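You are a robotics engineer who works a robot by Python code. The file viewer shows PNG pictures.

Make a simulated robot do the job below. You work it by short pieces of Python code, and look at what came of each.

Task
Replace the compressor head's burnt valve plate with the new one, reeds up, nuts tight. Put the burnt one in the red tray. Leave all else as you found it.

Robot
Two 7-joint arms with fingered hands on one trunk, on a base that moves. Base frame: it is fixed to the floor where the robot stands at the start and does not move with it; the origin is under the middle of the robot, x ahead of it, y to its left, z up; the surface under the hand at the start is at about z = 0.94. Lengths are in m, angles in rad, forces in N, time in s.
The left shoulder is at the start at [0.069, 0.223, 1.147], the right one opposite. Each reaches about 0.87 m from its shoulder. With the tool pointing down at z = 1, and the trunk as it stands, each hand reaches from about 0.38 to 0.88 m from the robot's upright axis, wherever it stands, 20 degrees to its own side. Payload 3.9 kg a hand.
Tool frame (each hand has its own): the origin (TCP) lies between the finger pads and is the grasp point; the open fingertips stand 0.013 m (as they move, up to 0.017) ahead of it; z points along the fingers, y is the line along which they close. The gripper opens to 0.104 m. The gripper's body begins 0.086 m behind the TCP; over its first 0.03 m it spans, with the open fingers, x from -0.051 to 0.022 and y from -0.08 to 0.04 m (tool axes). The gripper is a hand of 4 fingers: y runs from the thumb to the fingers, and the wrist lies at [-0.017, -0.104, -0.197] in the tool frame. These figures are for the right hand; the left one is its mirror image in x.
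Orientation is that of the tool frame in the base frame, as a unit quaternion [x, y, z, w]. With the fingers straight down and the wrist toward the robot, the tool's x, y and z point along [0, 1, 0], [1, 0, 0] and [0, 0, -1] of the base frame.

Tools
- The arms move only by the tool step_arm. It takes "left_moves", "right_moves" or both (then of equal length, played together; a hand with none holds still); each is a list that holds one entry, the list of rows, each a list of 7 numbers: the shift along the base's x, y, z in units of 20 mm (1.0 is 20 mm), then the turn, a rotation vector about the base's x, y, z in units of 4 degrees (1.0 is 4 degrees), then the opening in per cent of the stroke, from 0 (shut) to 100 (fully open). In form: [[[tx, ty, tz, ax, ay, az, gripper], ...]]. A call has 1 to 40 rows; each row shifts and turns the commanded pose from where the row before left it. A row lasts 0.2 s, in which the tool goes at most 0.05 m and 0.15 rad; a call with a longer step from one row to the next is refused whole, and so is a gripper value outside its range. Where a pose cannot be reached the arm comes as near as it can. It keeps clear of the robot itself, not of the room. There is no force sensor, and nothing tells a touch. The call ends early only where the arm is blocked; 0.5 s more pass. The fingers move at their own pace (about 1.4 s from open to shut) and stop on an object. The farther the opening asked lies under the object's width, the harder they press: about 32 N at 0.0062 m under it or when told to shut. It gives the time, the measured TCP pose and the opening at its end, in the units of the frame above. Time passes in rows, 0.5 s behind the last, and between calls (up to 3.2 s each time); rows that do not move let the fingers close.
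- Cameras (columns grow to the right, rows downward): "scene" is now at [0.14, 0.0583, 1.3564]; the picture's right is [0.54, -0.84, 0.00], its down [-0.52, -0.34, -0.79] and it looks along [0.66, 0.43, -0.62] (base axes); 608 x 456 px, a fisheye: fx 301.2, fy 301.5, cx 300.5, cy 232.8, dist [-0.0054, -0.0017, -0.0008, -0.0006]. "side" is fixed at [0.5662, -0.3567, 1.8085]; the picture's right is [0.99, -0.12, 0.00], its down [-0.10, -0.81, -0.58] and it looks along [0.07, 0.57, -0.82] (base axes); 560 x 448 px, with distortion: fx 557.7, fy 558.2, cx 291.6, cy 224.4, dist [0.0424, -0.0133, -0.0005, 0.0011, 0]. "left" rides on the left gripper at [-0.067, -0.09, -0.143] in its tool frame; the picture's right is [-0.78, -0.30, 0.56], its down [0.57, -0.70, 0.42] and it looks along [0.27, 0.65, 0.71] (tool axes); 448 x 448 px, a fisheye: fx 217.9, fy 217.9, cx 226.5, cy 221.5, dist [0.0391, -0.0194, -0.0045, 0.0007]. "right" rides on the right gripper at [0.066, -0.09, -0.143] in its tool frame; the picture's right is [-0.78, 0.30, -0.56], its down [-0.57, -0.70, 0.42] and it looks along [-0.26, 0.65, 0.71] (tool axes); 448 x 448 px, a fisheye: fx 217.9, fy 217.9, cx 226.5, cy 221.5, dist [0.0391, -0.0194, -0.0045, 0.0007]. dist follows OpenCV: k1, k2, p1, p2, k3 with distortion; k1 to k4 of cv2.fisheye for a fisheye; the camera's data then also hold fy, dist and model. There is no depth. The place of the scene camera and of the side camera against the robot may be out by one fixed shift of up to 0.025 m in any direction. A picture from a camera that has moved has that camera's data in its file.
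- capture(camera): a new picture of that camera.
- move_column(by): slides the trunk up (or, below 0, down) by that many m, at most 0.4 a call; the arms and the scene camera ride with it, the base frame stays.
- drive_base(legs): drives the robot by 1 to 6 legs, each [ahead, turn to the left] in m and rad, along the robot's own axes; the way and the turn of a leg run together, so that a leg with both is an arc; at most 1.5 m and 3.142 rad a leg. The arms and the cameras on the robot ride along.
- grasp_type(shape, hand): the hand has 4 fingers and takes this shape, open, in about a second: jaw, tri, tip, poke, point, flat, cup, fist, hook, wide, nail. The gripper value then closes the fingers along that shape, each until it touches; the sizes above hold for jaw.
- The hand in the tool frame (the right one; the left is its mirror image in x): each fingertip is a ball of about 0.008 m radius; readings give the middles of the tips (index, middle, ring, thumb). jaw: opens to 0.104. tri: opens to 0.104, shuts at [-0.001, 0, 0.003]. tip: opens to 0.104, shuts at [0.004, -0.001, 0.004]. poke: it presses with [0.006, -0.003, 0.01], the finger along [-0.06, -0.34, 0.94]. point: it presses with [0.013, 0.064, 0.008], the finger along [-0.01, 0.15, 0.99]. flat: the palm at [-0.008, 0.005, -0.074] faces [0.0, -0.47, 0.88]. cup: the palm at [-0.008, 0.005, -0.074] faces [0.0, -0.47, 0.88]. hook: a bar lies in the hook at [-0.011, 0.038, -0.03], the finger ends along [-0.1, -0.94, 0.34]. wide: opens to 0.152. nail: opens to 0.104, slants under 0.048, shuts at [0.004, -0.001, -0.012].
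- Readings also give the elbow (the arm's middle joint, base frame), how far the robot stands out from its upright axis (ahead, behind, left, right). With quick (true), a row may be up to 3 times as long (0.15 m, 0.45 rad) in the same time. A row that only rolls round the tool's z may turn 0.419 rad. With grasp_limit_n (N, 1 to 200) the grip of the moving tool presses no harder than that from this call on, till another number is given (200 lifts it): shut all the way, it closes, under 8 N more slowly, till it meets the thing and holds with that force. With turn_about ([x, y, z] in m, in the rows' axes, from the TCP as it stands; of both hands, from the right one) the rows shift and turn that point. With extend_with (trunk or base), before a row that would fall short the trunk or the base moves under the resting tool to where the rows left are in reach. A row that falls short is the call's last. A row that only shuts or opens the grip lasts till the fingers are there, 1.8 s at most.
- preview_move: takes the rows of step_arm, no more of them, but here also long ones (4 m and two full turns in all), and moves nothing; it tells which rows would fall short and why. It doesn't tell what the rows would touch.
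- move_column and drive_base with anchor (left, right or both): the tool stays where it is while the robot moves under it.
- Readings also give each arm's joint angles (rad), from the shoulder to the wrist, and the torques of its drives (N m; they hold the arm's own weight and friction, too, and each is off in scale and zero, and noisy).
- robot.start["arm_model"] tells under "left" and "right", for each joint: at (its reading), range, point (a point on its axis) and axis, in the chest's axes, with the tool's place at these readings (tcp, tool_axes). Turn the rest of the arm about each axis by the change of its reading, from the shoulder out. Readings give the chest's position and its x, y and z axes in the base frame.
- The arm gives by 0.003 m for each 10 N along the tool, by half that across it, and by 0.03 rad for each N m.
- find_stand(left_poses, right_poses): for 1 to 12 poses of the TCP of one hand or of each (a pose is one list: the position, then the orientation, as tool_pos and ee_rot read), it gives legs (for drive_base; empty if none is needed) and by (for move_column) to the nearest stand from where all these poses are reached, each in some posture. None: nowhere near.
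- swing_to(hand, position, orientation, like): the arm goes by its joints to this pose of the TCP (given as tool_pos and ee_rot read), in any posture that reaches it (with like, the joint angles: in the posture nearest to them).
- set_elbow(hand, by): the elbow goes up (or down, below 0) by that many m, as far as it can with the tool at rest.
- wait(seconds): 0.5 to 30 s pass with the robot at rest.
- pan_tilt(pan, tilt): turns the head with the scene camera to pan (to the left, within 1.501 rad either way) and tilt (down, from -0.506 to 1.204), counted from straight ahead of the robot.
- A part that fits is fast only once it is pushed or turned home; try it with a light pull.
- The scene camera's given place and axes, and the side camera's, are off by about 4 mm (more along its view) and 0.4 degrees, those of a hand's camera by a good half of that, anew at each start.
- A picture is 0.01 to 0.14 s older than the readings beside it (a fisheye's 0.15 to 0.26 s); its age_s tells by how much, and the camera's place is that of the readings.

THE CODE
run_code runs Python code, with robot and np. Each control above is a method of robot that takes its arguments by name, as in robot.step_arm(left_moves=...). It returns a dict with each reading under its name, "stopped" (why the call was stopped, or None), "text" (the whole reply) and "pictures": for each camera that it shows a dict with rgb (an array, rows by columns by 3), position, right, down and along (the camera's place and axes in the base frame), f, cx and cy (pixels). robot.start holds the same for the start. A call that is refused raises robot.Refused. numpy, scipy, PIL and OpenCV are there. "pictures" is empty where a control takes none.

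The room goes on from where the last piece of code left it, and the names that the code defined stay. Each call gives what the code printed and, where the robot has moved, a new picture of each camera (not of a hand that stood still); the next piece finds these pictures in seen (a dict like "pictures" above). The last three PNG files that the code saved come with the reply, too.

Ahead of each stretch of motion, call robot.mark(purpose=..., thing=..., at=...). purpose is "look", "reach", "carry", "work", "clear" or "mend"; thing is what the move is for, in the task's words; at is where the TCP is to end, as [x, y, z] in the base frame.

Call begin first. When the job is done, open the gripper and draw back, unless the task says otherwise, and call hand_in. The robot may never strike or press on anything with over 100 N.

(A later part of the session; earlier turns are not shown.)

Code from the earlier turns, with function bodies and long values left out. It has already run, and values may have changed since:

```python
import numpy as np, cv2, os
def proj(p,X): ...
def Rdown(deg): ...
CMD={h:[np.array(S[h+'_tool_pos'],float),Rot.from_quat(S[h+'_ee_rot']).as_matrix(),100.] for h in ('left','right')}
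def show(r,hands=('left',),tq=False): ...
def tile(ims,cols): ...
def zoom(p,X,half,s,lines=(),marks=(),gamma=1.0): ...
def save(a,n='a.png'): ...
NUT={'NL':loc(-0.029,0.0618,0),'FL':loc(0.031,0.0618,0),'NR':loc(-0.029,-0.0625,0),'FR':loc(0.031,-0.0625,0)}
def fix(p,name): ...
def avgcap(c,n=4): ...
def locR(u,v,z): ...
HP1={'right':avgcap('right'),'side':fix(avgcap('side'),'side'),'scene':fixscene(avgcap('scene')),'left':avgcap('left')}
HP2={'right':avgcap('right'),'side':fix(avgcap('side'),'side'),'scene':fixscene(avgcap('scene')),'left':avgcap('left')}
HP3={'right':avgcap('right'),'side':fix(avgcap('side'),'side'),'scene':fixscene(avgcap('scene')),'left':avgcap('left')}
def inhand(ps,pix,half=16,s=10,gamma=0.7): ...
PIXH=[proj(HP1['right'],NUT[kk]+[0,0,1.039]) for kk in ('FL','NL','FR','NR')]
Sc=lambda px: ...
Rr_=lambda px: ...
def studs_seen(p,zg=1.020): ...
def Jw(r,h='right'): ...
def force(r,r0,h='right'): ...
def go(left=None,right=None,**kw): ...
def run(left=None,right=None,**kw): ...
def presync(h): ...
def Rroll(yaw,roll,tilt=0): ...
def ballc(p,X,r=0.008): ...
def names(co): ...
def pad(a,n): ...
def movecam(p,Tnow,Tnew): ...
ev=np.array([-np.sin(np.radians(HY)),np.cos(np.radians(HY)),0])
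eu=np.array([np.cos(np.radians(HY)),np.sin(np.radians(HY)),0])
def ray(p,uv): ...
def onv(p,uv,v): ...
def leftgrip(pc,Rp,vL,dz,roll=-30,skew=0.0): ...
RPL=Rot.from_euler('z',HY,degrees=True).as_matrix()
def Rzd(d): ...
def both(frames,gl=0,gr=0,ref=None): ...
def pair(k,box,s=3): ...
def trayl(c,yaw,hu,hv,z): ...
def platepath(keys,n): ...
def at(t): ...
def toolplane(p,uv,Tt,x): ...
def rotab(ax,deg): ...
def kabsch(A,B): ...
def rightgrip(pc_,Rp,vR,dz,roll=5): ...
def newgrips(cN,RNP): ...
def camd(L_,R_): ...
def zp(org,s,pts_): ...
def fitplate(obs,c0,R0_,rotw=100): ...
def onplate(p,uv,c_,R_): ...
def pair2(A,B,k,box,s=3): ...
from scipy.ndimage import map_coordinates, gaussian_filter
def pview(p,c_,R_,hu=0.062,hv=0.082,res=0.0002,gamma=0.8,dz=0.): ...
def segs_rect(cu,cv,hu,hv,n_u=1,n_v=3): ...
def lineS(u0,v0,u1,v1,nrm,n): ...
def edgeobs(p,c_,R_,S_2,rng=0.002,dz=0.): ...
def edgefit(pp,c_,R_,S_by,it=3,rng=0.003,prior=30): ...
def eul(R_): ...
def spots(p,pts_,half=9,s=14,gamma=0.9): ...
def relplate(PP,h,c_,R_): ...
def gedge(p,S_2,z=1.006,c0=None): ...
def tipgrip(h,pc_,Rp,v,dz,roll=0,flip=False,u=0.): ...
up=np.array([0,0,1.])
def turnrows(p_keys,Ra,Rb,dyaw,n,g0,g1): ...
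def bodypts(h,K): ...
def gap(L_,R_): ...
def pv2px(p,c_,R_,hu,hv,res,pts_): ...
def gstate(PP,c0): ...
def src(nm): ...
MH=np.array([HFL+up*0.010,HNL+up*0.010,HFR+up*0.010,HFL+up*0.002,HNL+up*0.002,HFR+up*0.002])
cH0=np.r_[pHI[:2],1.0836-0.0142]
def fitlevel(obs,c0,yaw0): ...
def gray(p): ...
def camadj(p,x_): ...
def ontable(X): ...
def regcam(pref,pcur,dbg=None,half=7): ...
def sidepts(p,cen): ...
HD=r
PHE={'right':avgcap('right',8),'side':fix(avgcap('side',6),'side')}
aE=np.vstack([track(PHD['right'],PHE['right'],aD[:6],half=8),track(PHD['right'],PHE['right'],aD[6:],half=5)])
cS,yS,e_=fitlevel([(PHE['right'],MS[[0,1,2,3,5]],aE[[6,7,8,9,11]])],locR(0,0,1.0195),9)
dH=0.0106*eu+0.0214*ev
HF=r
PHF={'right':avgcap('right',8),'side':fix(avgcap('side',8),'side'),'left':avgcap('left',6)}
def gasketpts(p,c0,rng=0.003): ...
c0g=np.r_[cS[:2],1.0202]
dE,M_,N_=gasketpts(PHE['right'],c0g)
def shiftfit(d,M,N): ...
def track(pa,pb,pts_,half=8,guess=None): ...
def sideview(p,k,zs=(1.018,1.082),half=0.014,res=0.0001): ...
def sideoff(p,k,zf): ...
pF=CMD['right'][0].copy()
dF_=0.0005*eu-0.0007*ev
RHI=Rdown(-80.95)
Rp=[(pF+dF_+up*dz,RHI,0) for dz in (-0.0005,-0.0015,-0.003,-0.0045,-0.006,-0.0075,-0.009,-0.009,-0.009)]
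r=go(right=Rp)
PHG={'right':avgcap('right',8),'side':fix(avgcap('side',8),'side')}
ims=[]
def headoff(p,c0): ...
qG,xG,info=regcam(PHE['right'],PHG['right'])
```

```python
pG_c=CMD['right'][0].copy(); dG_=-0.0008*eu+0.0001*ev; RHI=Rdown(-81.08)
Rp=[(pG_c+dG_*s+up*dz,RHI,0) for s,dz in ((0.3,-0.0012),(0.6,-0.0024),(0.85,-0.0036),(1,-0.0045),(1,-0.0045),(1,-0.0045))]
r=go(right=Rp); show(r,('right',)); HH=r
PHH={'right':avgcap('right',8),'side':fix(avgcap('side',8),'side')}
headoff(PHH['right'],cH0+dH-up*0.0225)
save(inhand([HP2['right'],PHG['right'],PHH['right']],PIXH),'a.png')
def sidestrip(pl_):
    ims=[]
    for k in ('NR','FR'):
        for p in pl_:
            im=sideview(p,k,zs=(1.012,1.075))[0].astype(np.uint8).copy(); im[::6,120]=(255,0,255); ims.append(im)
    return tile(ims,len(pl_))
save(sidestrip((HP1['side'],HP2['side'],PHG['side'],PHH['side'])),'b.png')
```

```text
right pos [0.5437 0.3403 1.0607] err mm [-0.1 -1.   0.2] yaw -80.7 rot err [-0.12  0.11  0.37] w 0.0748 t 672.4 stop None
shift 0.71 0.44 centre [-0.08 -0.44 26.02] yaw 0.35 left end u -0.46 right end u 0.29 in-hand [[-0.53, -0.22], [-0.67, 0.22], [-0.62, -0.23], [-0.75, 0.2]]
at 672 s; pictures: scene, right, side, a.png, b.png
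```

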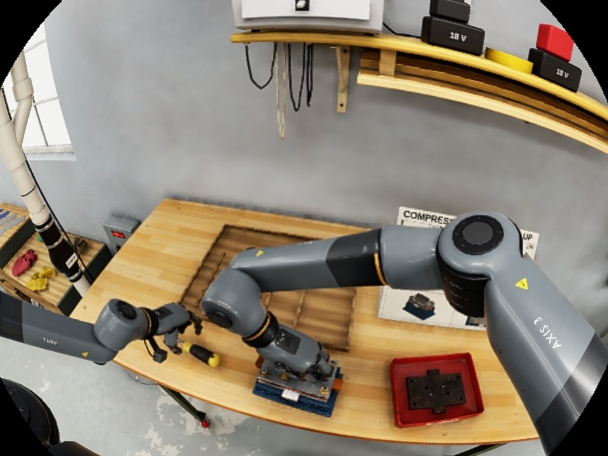

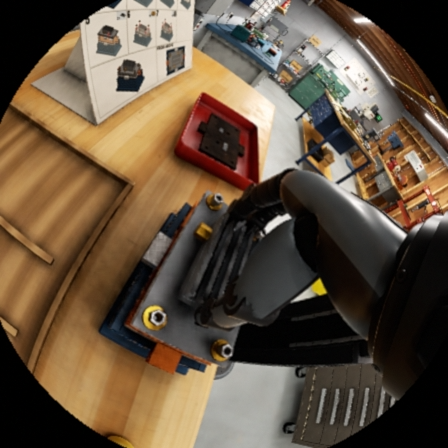

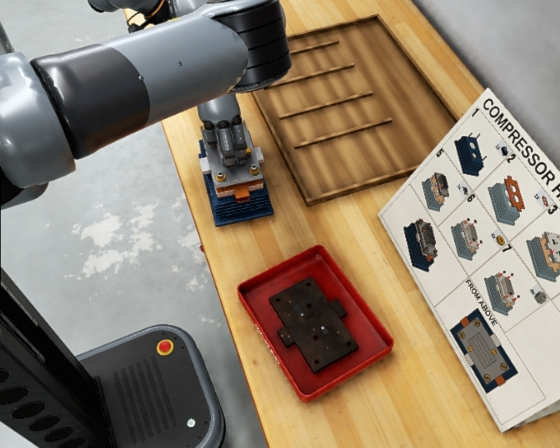

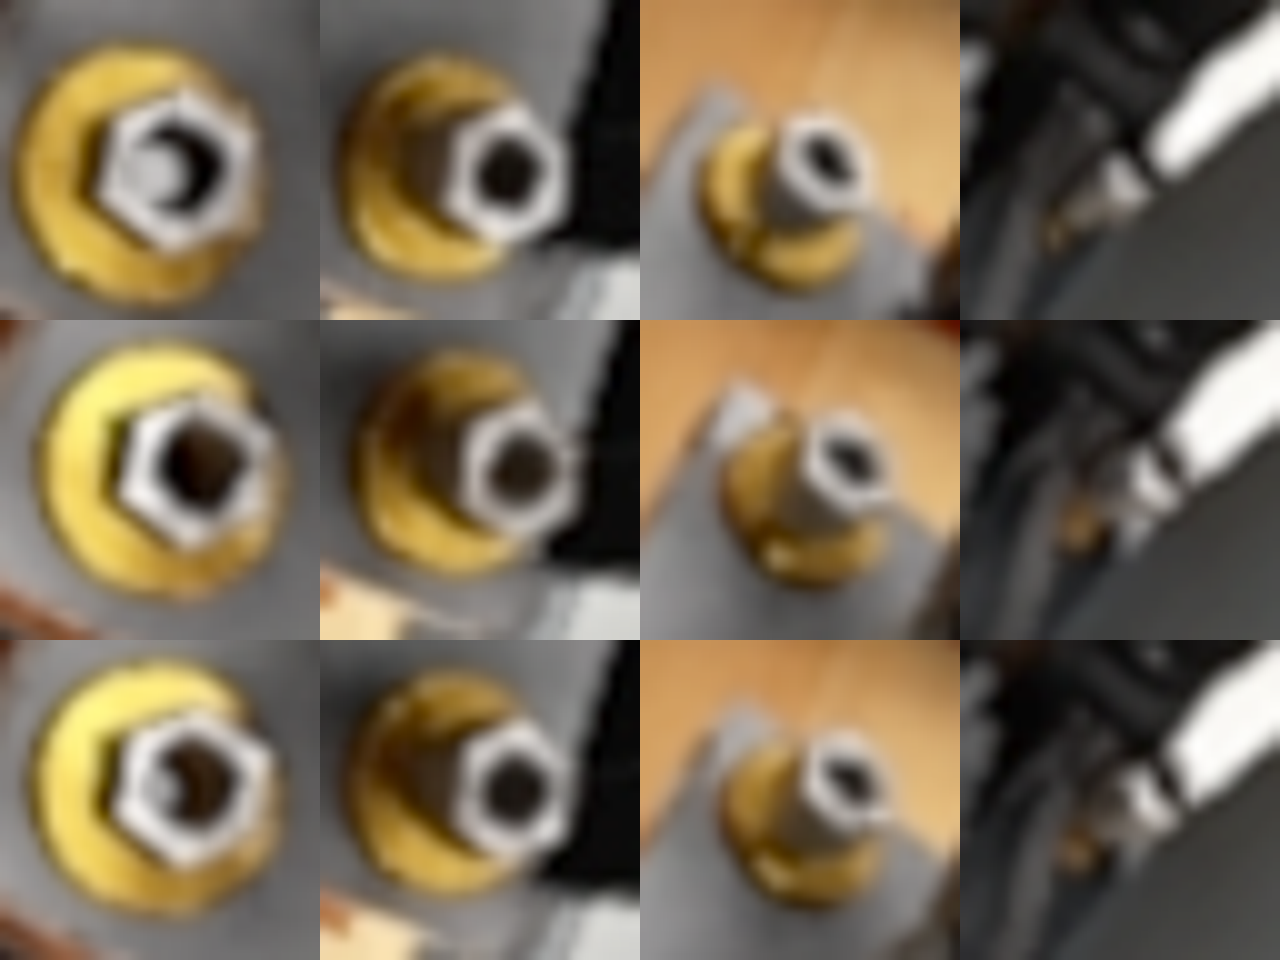

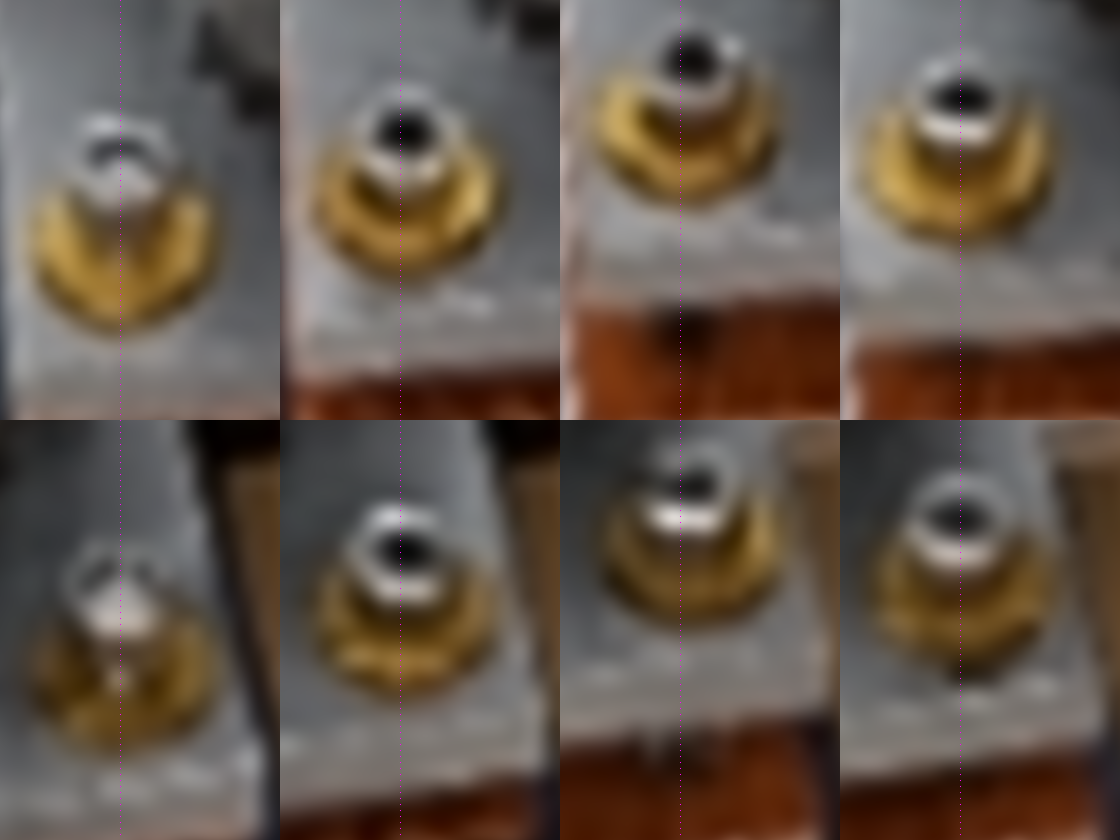

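```python
pH_c=CMD['right'][0].copy(); dH_=0.0002*eu+0.0003*ev; RHI=Rdown(-81.3)
Rp=[(pH_c+dH_*min(1,-dz/0.002)+up*dz,RHI,0) for dz in (-0.001,-0.002,-0.003,-0.004,-0.005,-0.006,-0.006,-0.006)]
r=go(right=Rp); show(r,('right',)); HI_=r
PHI={'right':avgcap('right',8),'side':fix(avgcap('side',8),'side')}
headoff(PHI['right'],cH0+dH-up*0.0285)
save(inhand([HP2['right'],PHH['right'],PHI['right']],PIXH),'a.png')
save(sidestrip((HP1['side'],HP2['side'],PHH['side'],PHI['side'])),'b.png')
```

```text
right pos [0.5442 0.3411 1.0535] err mm [ 0.3 -0.6 -1. ] yaw -81.2 rot err [-0.12  0.11  0.13] w 0.0748 t 674.1 stop None
shift -0.31 0.85 centre [ 0.52 -0.43 20.49] yaw -0.22 left end u 0.75 right end u 0.29 in-hand [[-0.01, 0.6], [-0.73, 0.05], [-0.27, 0.57], [-0.55, 0.01]]
at 674 s; pictures: scene, right, side, a.png, b.png
```

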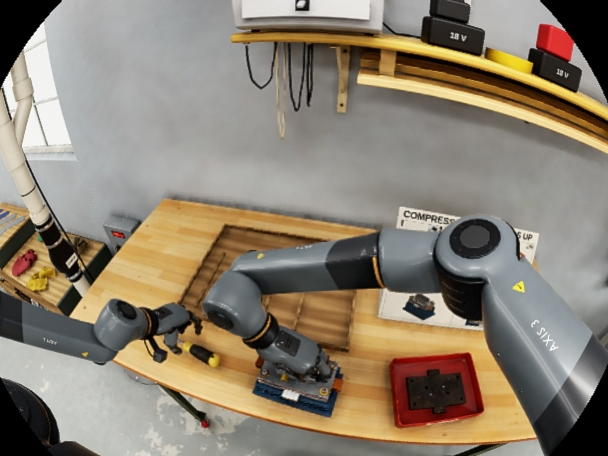

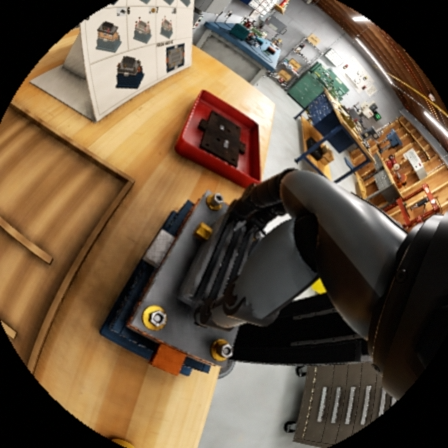

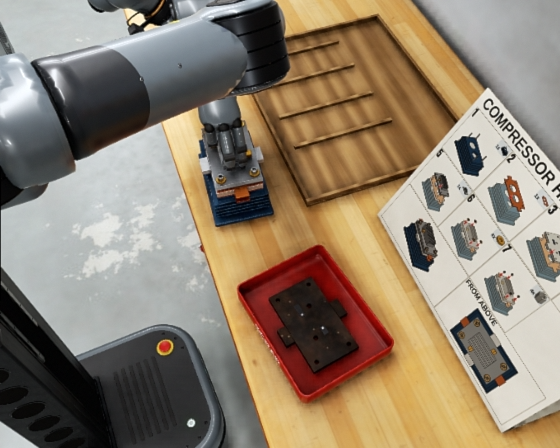

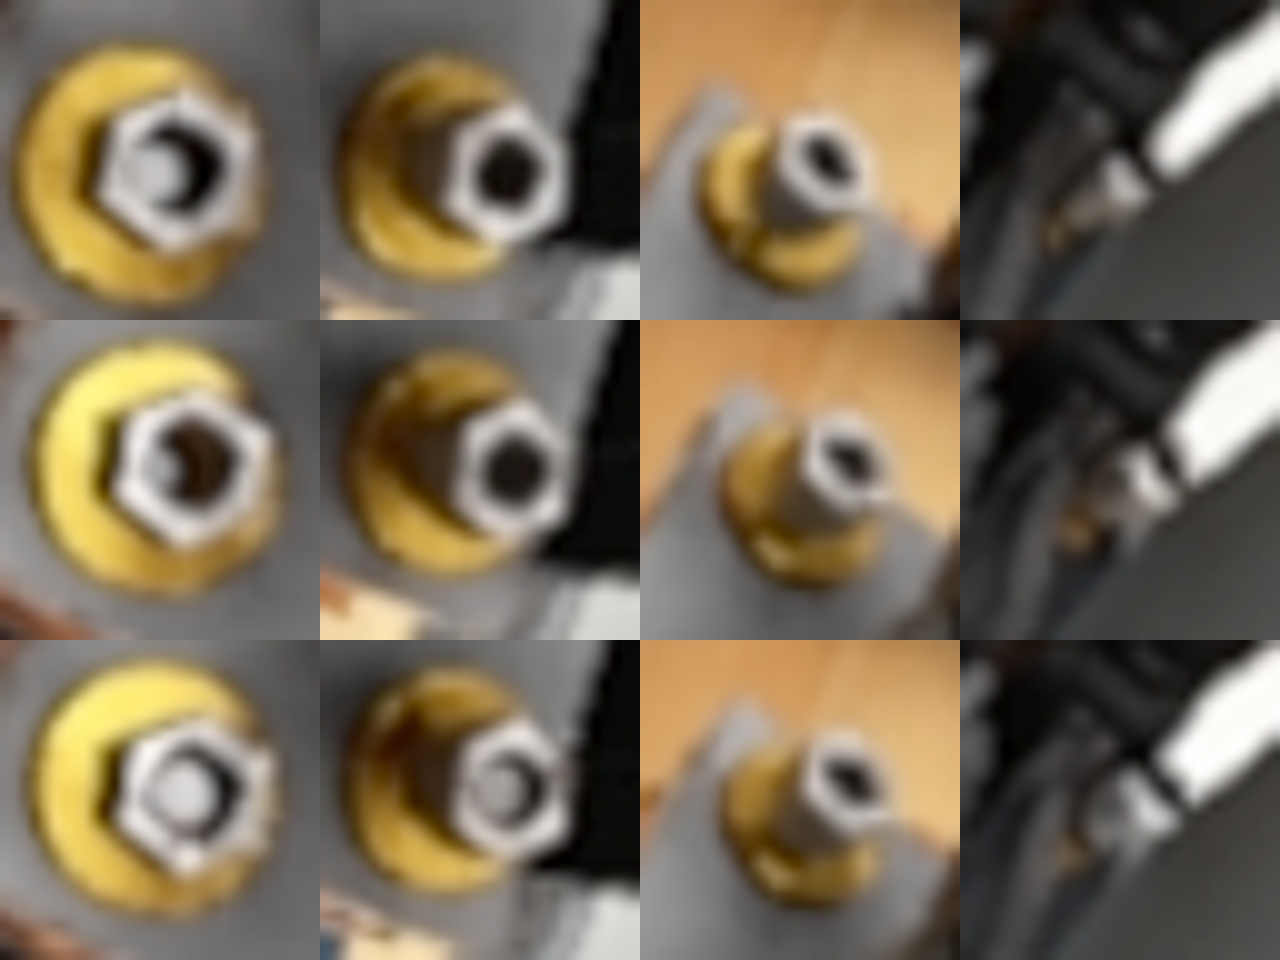

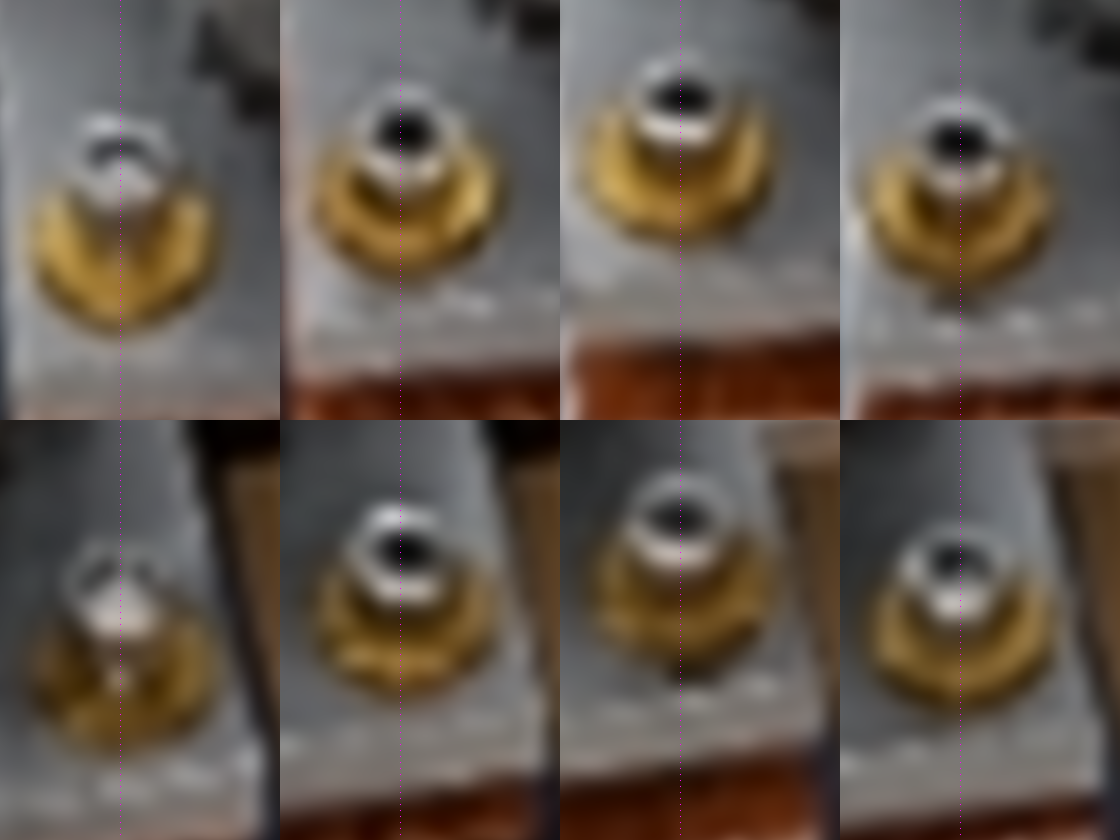

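```python
import linecache
for n in ['run','go','seg','path','pad','sync','rest','inhand','sidestrip','nuts4','headoff','show','rel','force']:
    try: print(src(n)); print()
    except Exception as e: print(n,'ERR',e)
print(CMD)
```

```text
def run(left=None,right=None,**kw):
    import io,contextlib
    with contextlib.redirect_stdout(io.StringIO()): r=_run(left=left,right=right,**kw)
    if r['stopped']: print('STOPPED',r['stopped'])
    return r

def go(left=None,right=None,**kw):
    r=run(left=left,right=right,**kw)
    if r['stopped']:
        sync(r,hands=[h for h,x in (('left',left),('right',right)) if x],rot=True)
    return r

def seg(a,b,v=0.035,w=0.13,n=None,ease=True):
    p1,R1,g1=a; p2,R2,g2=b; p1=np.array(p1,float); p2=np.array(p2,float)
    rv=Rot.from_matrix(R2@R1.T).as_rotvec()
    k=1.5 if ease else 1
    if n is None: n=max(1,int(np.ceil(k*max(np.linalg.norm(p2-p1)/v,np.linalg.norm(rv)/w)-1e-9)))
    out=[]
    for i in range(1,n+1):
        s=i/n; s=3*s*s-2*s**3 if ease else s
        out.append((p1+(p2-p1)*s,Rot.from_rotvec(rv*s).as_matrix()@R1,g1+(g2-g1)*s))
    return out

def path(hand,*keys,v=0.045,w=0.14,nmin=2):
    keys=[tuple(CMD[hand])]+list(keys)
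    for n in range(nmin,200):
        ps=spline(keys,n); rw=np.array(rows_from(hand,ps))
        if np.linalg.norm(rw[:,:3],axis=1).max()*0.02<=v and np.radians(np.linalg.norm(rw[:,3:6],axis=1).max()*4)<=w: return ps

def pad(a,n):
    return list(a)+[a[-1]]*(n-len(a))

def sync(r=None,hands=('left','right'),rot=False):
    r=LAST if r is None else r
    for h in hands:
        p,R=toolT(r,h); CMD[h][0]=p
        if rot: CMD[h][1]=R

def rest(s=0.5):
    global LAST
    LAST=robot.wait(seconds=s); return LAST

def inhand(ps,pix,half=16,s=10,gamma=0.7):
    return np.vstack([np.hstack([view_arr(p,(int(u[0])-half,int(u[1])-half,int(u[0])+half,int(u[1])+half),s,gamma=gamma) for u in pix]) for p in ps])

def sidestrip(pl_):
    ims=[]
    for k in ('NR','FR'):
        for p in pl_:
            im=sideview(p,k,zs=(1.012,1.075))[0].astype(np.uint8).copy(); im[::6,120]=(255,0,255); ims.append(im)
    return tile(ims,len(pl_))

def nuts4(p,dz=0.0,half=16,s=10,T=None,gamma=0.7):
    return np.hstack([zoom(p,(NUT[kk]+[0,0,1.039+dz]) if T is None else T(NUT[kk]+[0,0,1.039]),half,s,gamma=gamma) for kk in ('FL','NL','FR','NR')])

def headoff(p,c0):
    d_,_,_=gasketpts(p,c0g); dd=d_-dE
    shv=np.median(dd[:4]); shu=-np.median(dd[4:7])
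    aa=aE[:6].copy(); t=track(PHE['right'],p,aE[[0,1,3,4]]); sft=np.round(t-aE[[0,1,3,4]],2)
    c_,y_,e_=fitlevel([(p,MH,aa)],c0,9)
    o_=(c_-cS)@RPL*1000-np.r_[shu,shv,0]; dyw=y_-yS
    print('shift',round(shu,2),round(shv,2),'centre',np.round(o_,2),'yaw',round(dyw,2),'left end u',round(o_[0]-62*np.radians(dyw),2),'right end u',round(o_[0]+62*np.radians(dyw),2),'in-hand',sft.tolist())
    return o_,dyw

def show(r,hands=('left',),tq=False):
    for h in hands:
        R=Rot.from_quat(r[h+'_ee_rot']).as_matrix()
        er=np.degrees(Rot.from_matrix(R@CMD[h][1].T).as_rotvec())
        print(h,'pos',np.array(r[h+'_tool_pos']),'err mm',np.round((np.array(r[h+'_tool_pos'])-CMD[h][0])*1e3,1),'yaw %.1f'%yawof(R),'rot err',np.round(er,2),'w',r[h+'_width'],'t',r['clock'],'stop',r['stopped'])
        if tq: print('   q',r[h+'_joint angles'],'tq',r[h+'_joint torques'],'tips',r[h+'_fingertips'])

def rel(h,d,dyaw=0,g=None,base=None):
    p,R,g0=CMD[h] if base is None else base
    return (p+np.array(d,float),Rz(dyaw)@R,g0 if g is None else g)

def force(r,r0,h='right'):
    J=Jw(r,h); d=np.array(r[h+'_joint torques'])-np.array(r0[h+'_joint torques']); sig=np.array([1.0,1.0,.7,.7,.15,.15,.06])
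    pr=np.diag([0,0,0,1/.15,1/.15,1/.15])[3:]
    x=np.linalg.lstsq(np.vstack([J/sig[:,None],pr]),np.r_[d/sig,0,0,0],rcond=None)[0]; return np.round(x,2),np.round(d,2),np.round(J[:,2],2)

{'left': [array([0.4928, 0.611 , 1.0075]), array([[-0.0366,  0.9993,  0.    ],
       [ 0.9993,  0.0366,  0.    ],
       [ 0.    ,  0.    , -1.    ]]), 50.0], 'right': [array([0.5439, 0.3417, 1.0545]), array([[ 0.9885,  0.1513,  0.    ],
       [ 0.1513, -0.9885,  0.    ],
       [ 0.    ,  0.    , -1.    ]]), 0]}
at 674 s; pictures: none, as the robot has not moved
```

```python
robot.mark(purpose='carry',thing='compressor head',at=[0.5439,0.3417,1.0452])
pI_c=CMD['right'][0].copy()
Rp=[(pI_c+up*dz,RHI,0) for dz in (-0.001,-0.0025,-0.004,-0.0055,-0.007,-0.008,-0.0088,-0.0088,-0.0088)]
r=go(right=Rp); show(r,('right',)); HJ_=r
print(np.round(force(r,HI_)[0],1))
PHJ={'right':avgcap('right',8),'side':fix(avgcap('side',8),'side')}
save(inhand([HP1['right'],PHI['right'],PHJ['right']],PIXH),'a.png')
save(sidestrip((HP1['side'],PHI['side'],PHJ['side'])),'b.png')
```

```text
right pos [0.5442 0.3416 1.0469] err mm [ 0.3 -0.1  1.2] yaw -81.1 rot err [0.11 0.12 0.25] w 0.0747 t 676.4 stop None
[-1.8 -1.  -6.4 -0.  -0.  -0. ]
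at 676 s; pictures: scene, right, side, a.png, b.png
```

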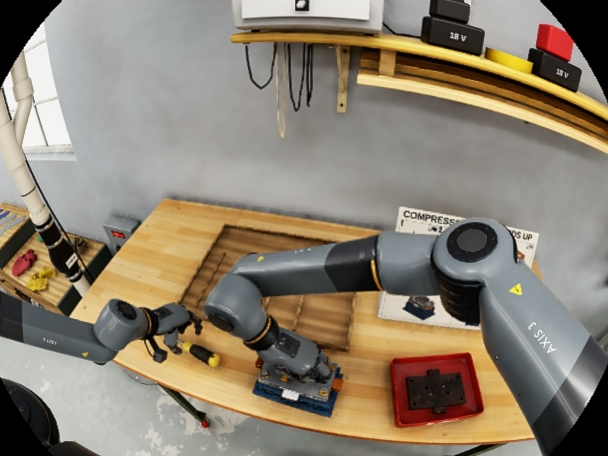

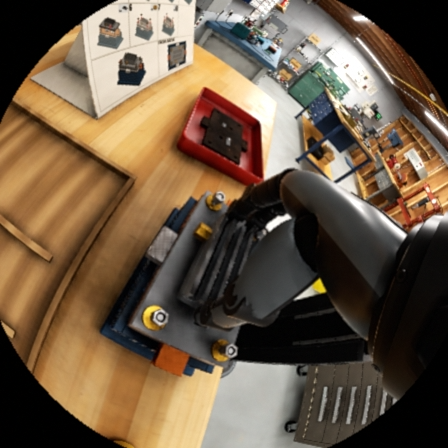

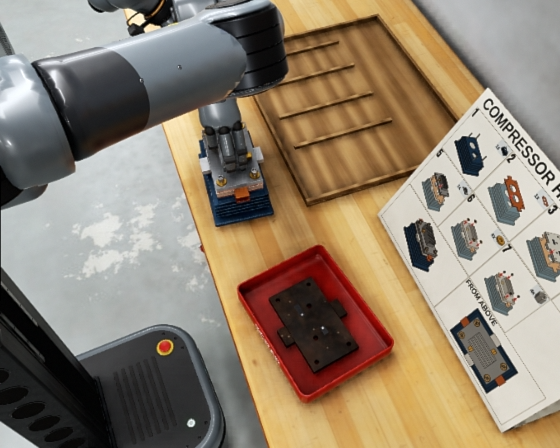

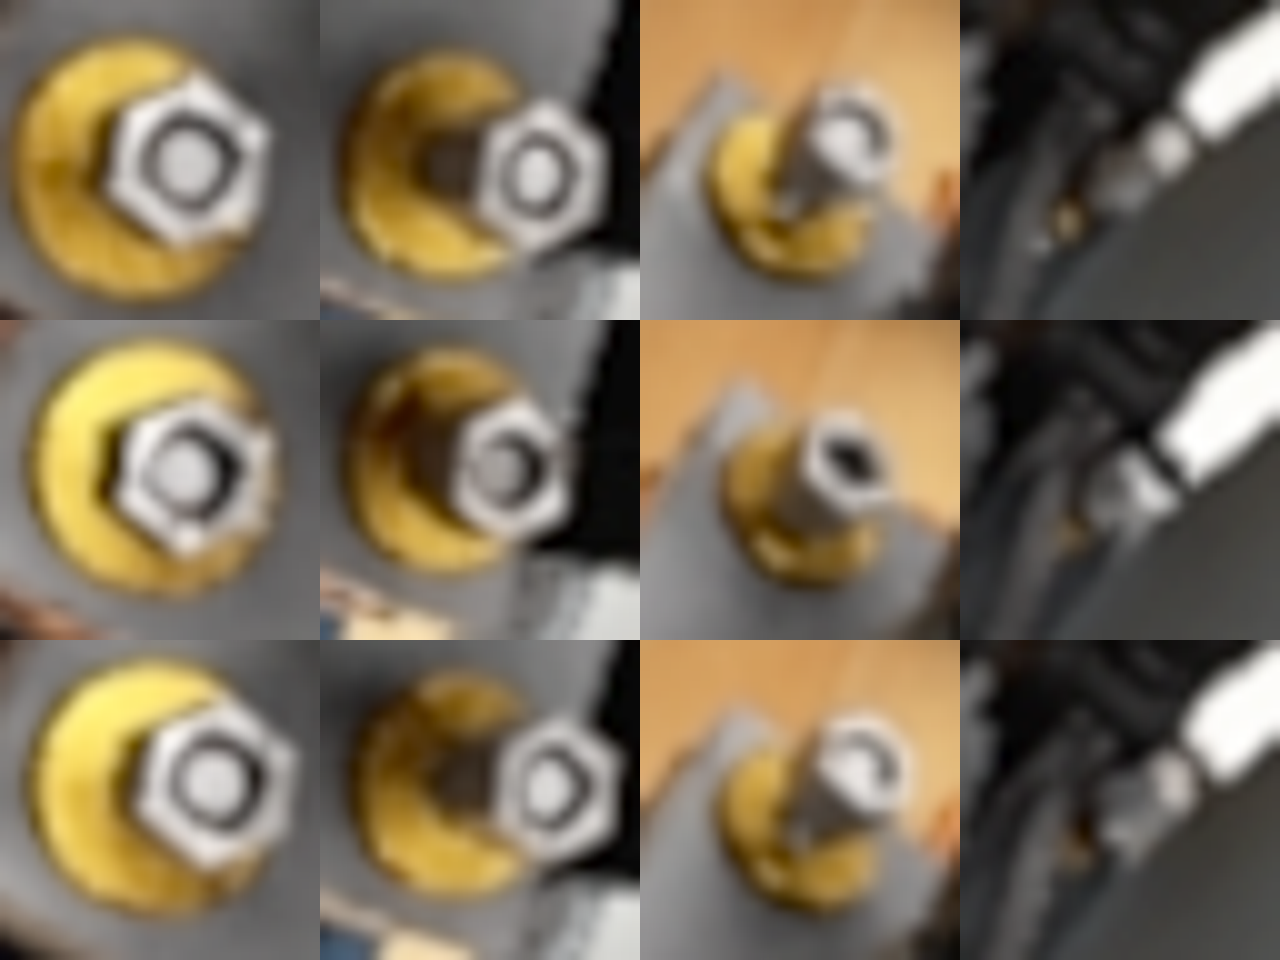

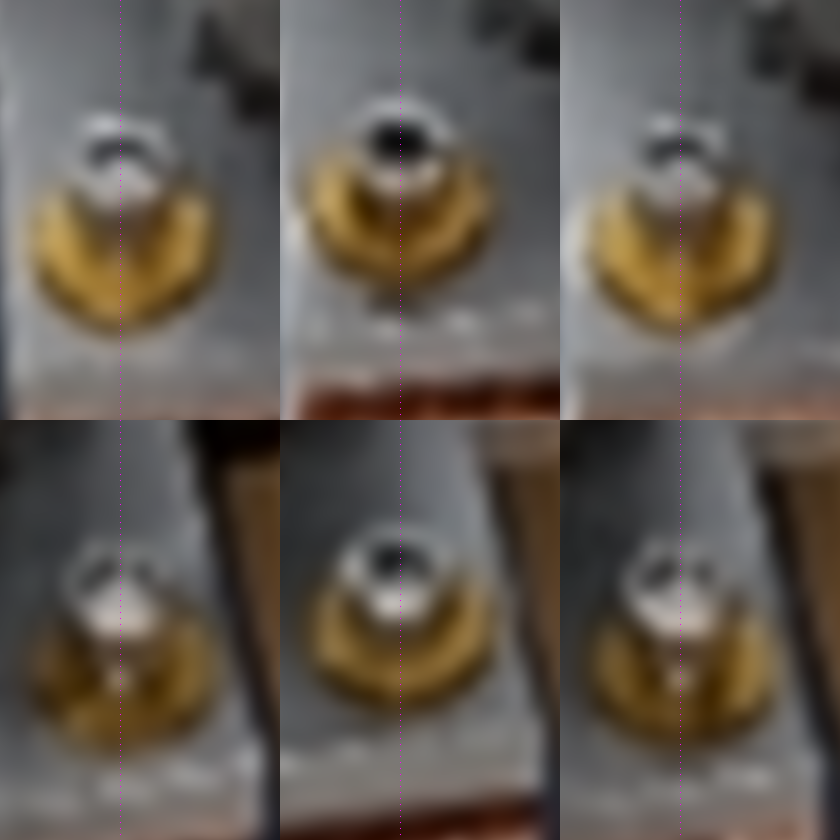

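```python
a=proj(HP1['side'],locR(0,-0.066,1.028)); print(a)
save(np.hstack([zoom(p,locR(0,-0.066,1.025),42,7,gamma=0.8) for p in (HP1['side'],PHJ['side'])]),'a.png')
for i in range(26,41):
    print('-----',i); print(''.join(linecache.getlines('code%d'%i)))
```

```text
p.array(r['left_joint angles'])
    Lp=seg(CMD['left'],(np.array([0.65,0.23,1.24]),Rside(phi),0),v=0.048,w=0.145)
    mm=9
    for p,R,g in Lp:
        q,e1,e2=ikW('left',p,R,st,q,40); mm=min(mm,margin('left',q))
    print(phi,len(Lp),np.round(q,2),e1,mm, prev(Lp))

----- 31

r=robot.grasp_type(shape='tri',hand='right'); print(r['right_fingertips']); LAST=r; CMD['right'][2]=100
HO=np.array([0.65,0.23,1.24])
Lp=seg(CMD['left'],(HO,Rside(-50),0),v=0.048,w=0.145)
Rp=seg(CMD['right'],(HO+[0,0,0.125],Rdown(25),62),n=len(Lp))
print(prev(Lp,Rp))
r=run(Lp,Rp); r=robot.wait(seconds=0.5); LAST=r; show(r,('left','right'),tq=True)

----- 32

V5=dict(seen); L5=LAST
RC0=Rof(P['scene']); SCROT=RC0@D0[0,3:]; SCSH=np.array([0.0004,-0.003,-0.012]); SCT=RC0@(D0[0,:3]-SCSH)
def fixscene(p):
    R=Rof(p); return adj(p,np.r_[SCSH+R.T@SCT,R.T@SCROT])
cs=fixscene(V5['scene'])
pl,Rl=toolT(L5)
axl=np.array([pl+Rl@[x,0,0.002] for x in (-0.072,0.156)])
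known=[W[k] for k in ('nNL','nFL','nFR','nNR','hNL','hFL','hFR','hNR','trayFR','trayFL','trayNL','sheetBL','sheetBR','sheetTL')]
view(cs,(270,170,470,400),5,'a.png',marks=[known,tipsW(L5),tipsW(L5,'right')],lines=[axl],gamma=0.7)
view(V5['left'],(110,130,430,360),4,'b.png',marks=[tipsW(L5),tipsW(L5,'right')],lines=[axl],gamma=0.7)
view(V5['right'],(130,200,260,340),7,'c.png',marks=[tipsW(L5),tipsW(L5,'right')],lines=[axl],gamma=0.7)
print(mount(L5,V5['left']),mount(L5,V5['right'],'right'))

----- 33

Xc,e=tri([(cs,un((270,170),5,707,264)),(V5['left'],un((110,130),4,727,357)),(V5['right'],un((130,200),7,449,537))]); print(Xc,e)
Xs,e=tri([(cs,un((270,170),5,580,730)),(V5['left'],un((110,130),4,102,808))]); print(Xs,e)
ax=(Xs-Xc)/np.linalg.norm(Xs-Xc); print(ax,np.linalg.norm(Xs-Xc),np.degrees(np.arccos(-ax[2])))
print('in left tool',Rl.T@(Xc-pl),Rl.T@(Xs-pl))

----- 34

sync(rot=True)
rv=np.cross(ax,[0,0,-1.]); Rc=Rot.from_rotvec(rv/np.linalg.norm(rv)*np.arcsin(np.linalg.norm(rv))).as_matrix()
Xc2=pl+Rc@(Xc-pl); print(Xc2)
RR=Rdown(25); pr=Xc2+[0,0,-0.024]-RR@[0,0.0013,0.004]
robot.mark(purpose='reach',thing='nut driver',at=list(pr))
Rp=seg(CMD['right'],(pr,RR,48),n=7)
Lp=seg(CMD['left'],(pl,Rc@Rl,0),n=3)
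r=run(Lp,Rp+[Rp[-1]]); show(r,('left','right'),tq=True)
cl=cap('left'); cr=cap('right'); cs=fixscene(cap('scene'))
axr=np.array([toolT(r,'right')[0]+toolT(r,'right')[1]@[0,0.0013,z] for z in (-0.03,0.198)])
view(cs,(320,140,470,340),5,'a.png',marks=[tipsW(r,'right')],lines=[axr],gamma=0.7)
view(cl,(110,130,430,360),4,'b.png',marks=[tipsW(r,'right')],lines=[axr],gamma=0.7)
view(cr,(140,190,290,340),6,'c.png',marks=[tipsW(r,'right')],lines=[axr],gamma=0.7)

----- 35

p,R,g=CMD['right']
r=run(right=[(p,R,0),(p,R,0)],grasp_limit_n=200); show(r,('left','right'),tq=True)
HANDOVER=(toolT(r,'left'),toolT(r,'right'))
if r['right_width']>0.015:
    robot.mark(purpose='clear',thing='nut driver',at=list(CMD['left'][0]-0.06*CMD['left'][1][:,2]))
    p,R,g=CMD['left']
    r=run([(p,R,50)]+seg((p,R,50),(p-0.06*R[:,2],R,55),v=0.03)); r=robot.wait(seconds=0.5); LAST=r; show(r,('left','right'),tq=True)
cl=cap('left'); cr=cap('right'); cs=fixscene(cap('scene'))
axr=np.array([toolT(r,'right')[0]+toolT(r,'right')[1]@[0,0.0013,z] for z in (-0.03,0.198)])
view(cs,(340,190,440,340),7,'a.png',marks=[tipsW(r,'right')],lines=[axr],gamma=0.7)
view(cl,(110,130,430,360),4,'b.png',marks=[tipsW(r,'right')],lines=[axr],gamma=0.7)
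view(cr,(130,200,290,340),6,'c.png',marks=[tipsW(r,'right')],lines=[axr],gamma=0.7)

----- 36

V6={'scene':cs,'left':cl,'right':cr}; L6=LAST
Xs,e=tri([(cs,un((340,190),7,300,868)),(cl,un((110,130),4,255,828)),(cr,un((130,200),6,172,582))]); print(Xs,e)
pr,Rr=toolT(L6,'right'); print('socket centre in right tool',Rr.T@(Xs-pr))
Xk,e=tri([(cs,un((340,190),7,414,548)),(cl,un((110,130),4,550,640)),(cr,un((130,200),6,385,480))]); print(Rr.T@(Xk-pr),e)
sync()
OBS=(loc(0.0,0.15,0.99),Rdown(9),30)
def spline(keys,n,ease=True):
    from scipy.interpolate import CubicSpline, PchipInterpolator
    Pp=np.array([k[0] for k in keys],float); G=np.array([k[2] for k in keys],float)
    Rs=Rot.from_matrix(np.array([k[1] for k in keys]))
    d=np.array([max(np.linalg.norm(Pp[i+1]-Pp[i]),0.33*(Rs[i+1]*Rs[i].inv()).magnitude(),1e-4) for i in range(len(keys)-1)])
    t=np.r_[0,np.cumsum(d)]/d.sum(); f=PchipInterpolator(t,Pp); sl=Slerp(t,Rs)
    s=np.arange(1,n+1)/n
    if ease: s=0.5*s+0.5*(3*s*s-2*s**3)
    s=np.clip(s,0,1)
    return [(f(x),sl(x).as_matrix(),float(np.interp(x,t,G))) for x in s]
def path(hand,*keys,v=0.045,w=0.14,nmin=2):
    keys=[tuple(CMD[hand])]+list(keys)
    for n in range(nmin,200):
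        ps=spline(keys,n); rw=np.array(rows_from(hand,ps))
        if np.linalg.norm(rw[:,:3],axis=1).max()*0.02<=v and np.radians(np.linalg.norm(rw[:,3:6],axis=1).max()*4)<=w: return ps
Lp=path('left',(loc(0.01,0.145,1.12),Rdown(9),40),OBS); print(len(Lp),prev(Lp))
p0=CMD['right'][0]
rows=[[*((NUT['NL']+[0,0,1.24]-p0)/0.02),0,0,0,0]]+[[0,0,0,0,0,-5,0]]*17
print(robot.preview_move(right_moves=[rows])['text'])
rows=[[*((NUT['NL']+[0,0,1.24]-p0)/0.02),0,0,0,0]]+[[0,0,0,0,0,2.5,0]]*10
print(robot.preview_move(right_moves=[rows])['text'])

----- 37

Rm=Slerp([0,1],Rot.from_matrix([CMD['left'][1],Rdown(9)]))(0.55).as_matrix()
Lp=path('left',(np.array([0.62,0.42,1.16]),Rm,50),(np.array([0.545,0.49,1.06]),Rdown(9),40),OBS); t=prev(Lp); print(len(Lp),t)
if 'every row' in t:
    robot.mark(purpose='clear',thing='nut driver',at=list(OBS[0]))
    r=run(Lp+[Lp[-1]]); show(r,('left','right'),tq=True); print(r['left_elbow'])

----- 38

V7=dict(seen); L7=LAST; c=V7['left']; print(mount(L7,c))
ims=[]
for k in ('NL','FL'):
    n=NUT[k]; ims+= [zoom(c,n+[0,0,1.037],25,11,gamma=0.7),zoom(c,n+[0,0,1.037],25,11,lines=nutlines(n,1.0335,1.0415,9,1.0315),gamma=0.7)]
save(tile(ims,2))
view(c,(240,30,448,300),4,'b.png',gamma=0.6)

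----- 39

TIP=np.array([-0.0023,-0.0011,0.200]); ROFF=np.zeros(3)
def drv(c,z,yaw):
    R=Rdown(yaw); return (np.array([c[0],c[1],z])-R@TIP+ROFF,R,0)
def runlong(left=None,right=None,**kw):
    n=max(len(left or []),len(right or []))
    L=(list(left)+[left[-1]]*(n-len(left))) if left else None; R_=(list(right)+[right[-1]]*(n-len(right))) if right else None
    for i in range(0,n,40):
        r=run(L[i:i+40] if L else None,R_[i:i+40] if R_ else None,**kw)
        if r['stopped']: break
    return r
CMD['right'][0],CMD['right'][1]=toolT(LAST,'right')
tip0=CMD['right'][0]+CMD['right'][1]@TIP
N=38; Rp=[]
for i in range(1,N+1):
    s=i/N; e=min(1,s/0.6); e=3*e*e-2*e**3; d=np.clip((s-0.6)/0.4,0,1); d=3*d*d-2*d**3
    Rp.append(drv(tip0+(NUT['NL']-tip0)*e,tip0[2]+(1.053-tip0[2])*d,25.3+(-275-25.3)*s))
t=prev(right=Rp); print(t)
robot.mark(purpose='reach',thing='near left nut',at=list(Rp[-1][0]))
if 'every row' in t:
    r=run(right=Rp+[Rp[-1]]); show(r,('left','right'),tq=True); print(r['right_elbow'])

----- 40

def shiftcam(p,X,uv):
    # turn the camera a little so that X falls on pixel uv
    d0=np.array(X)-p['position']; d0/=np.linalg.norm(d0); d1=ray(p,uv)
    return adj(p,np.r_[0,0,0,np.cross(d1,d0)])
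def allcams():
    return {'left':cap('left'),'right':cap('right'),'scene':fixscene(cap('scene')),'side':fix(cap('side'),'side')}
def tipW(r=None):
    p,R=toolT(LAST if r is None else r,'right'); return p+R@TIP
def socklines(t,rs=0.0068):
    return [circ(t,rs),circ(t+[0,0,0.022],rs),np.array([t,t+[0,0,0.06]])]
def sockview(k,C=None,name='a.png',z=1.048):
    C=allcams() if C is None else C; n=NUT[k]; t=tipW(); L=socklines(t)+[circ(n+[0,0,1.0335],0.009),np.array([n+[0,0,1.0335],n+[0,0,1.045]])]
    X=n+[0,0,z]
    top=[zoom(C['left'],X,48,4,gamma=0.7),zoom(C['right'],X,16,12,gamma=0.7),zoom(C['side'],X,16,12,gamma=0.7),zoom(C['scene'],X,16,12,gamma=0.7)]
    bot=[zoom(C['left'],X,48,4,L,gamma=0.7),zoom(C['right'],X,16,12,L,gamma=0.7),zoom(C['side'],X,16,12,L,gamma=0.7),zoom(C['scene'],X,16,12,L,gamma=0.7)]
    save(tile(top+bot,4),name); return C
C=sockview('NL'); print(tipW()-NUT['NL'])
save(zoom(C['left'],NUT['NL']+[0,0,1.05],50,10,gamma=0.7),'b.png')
at 676 s; pictures: a.png
```

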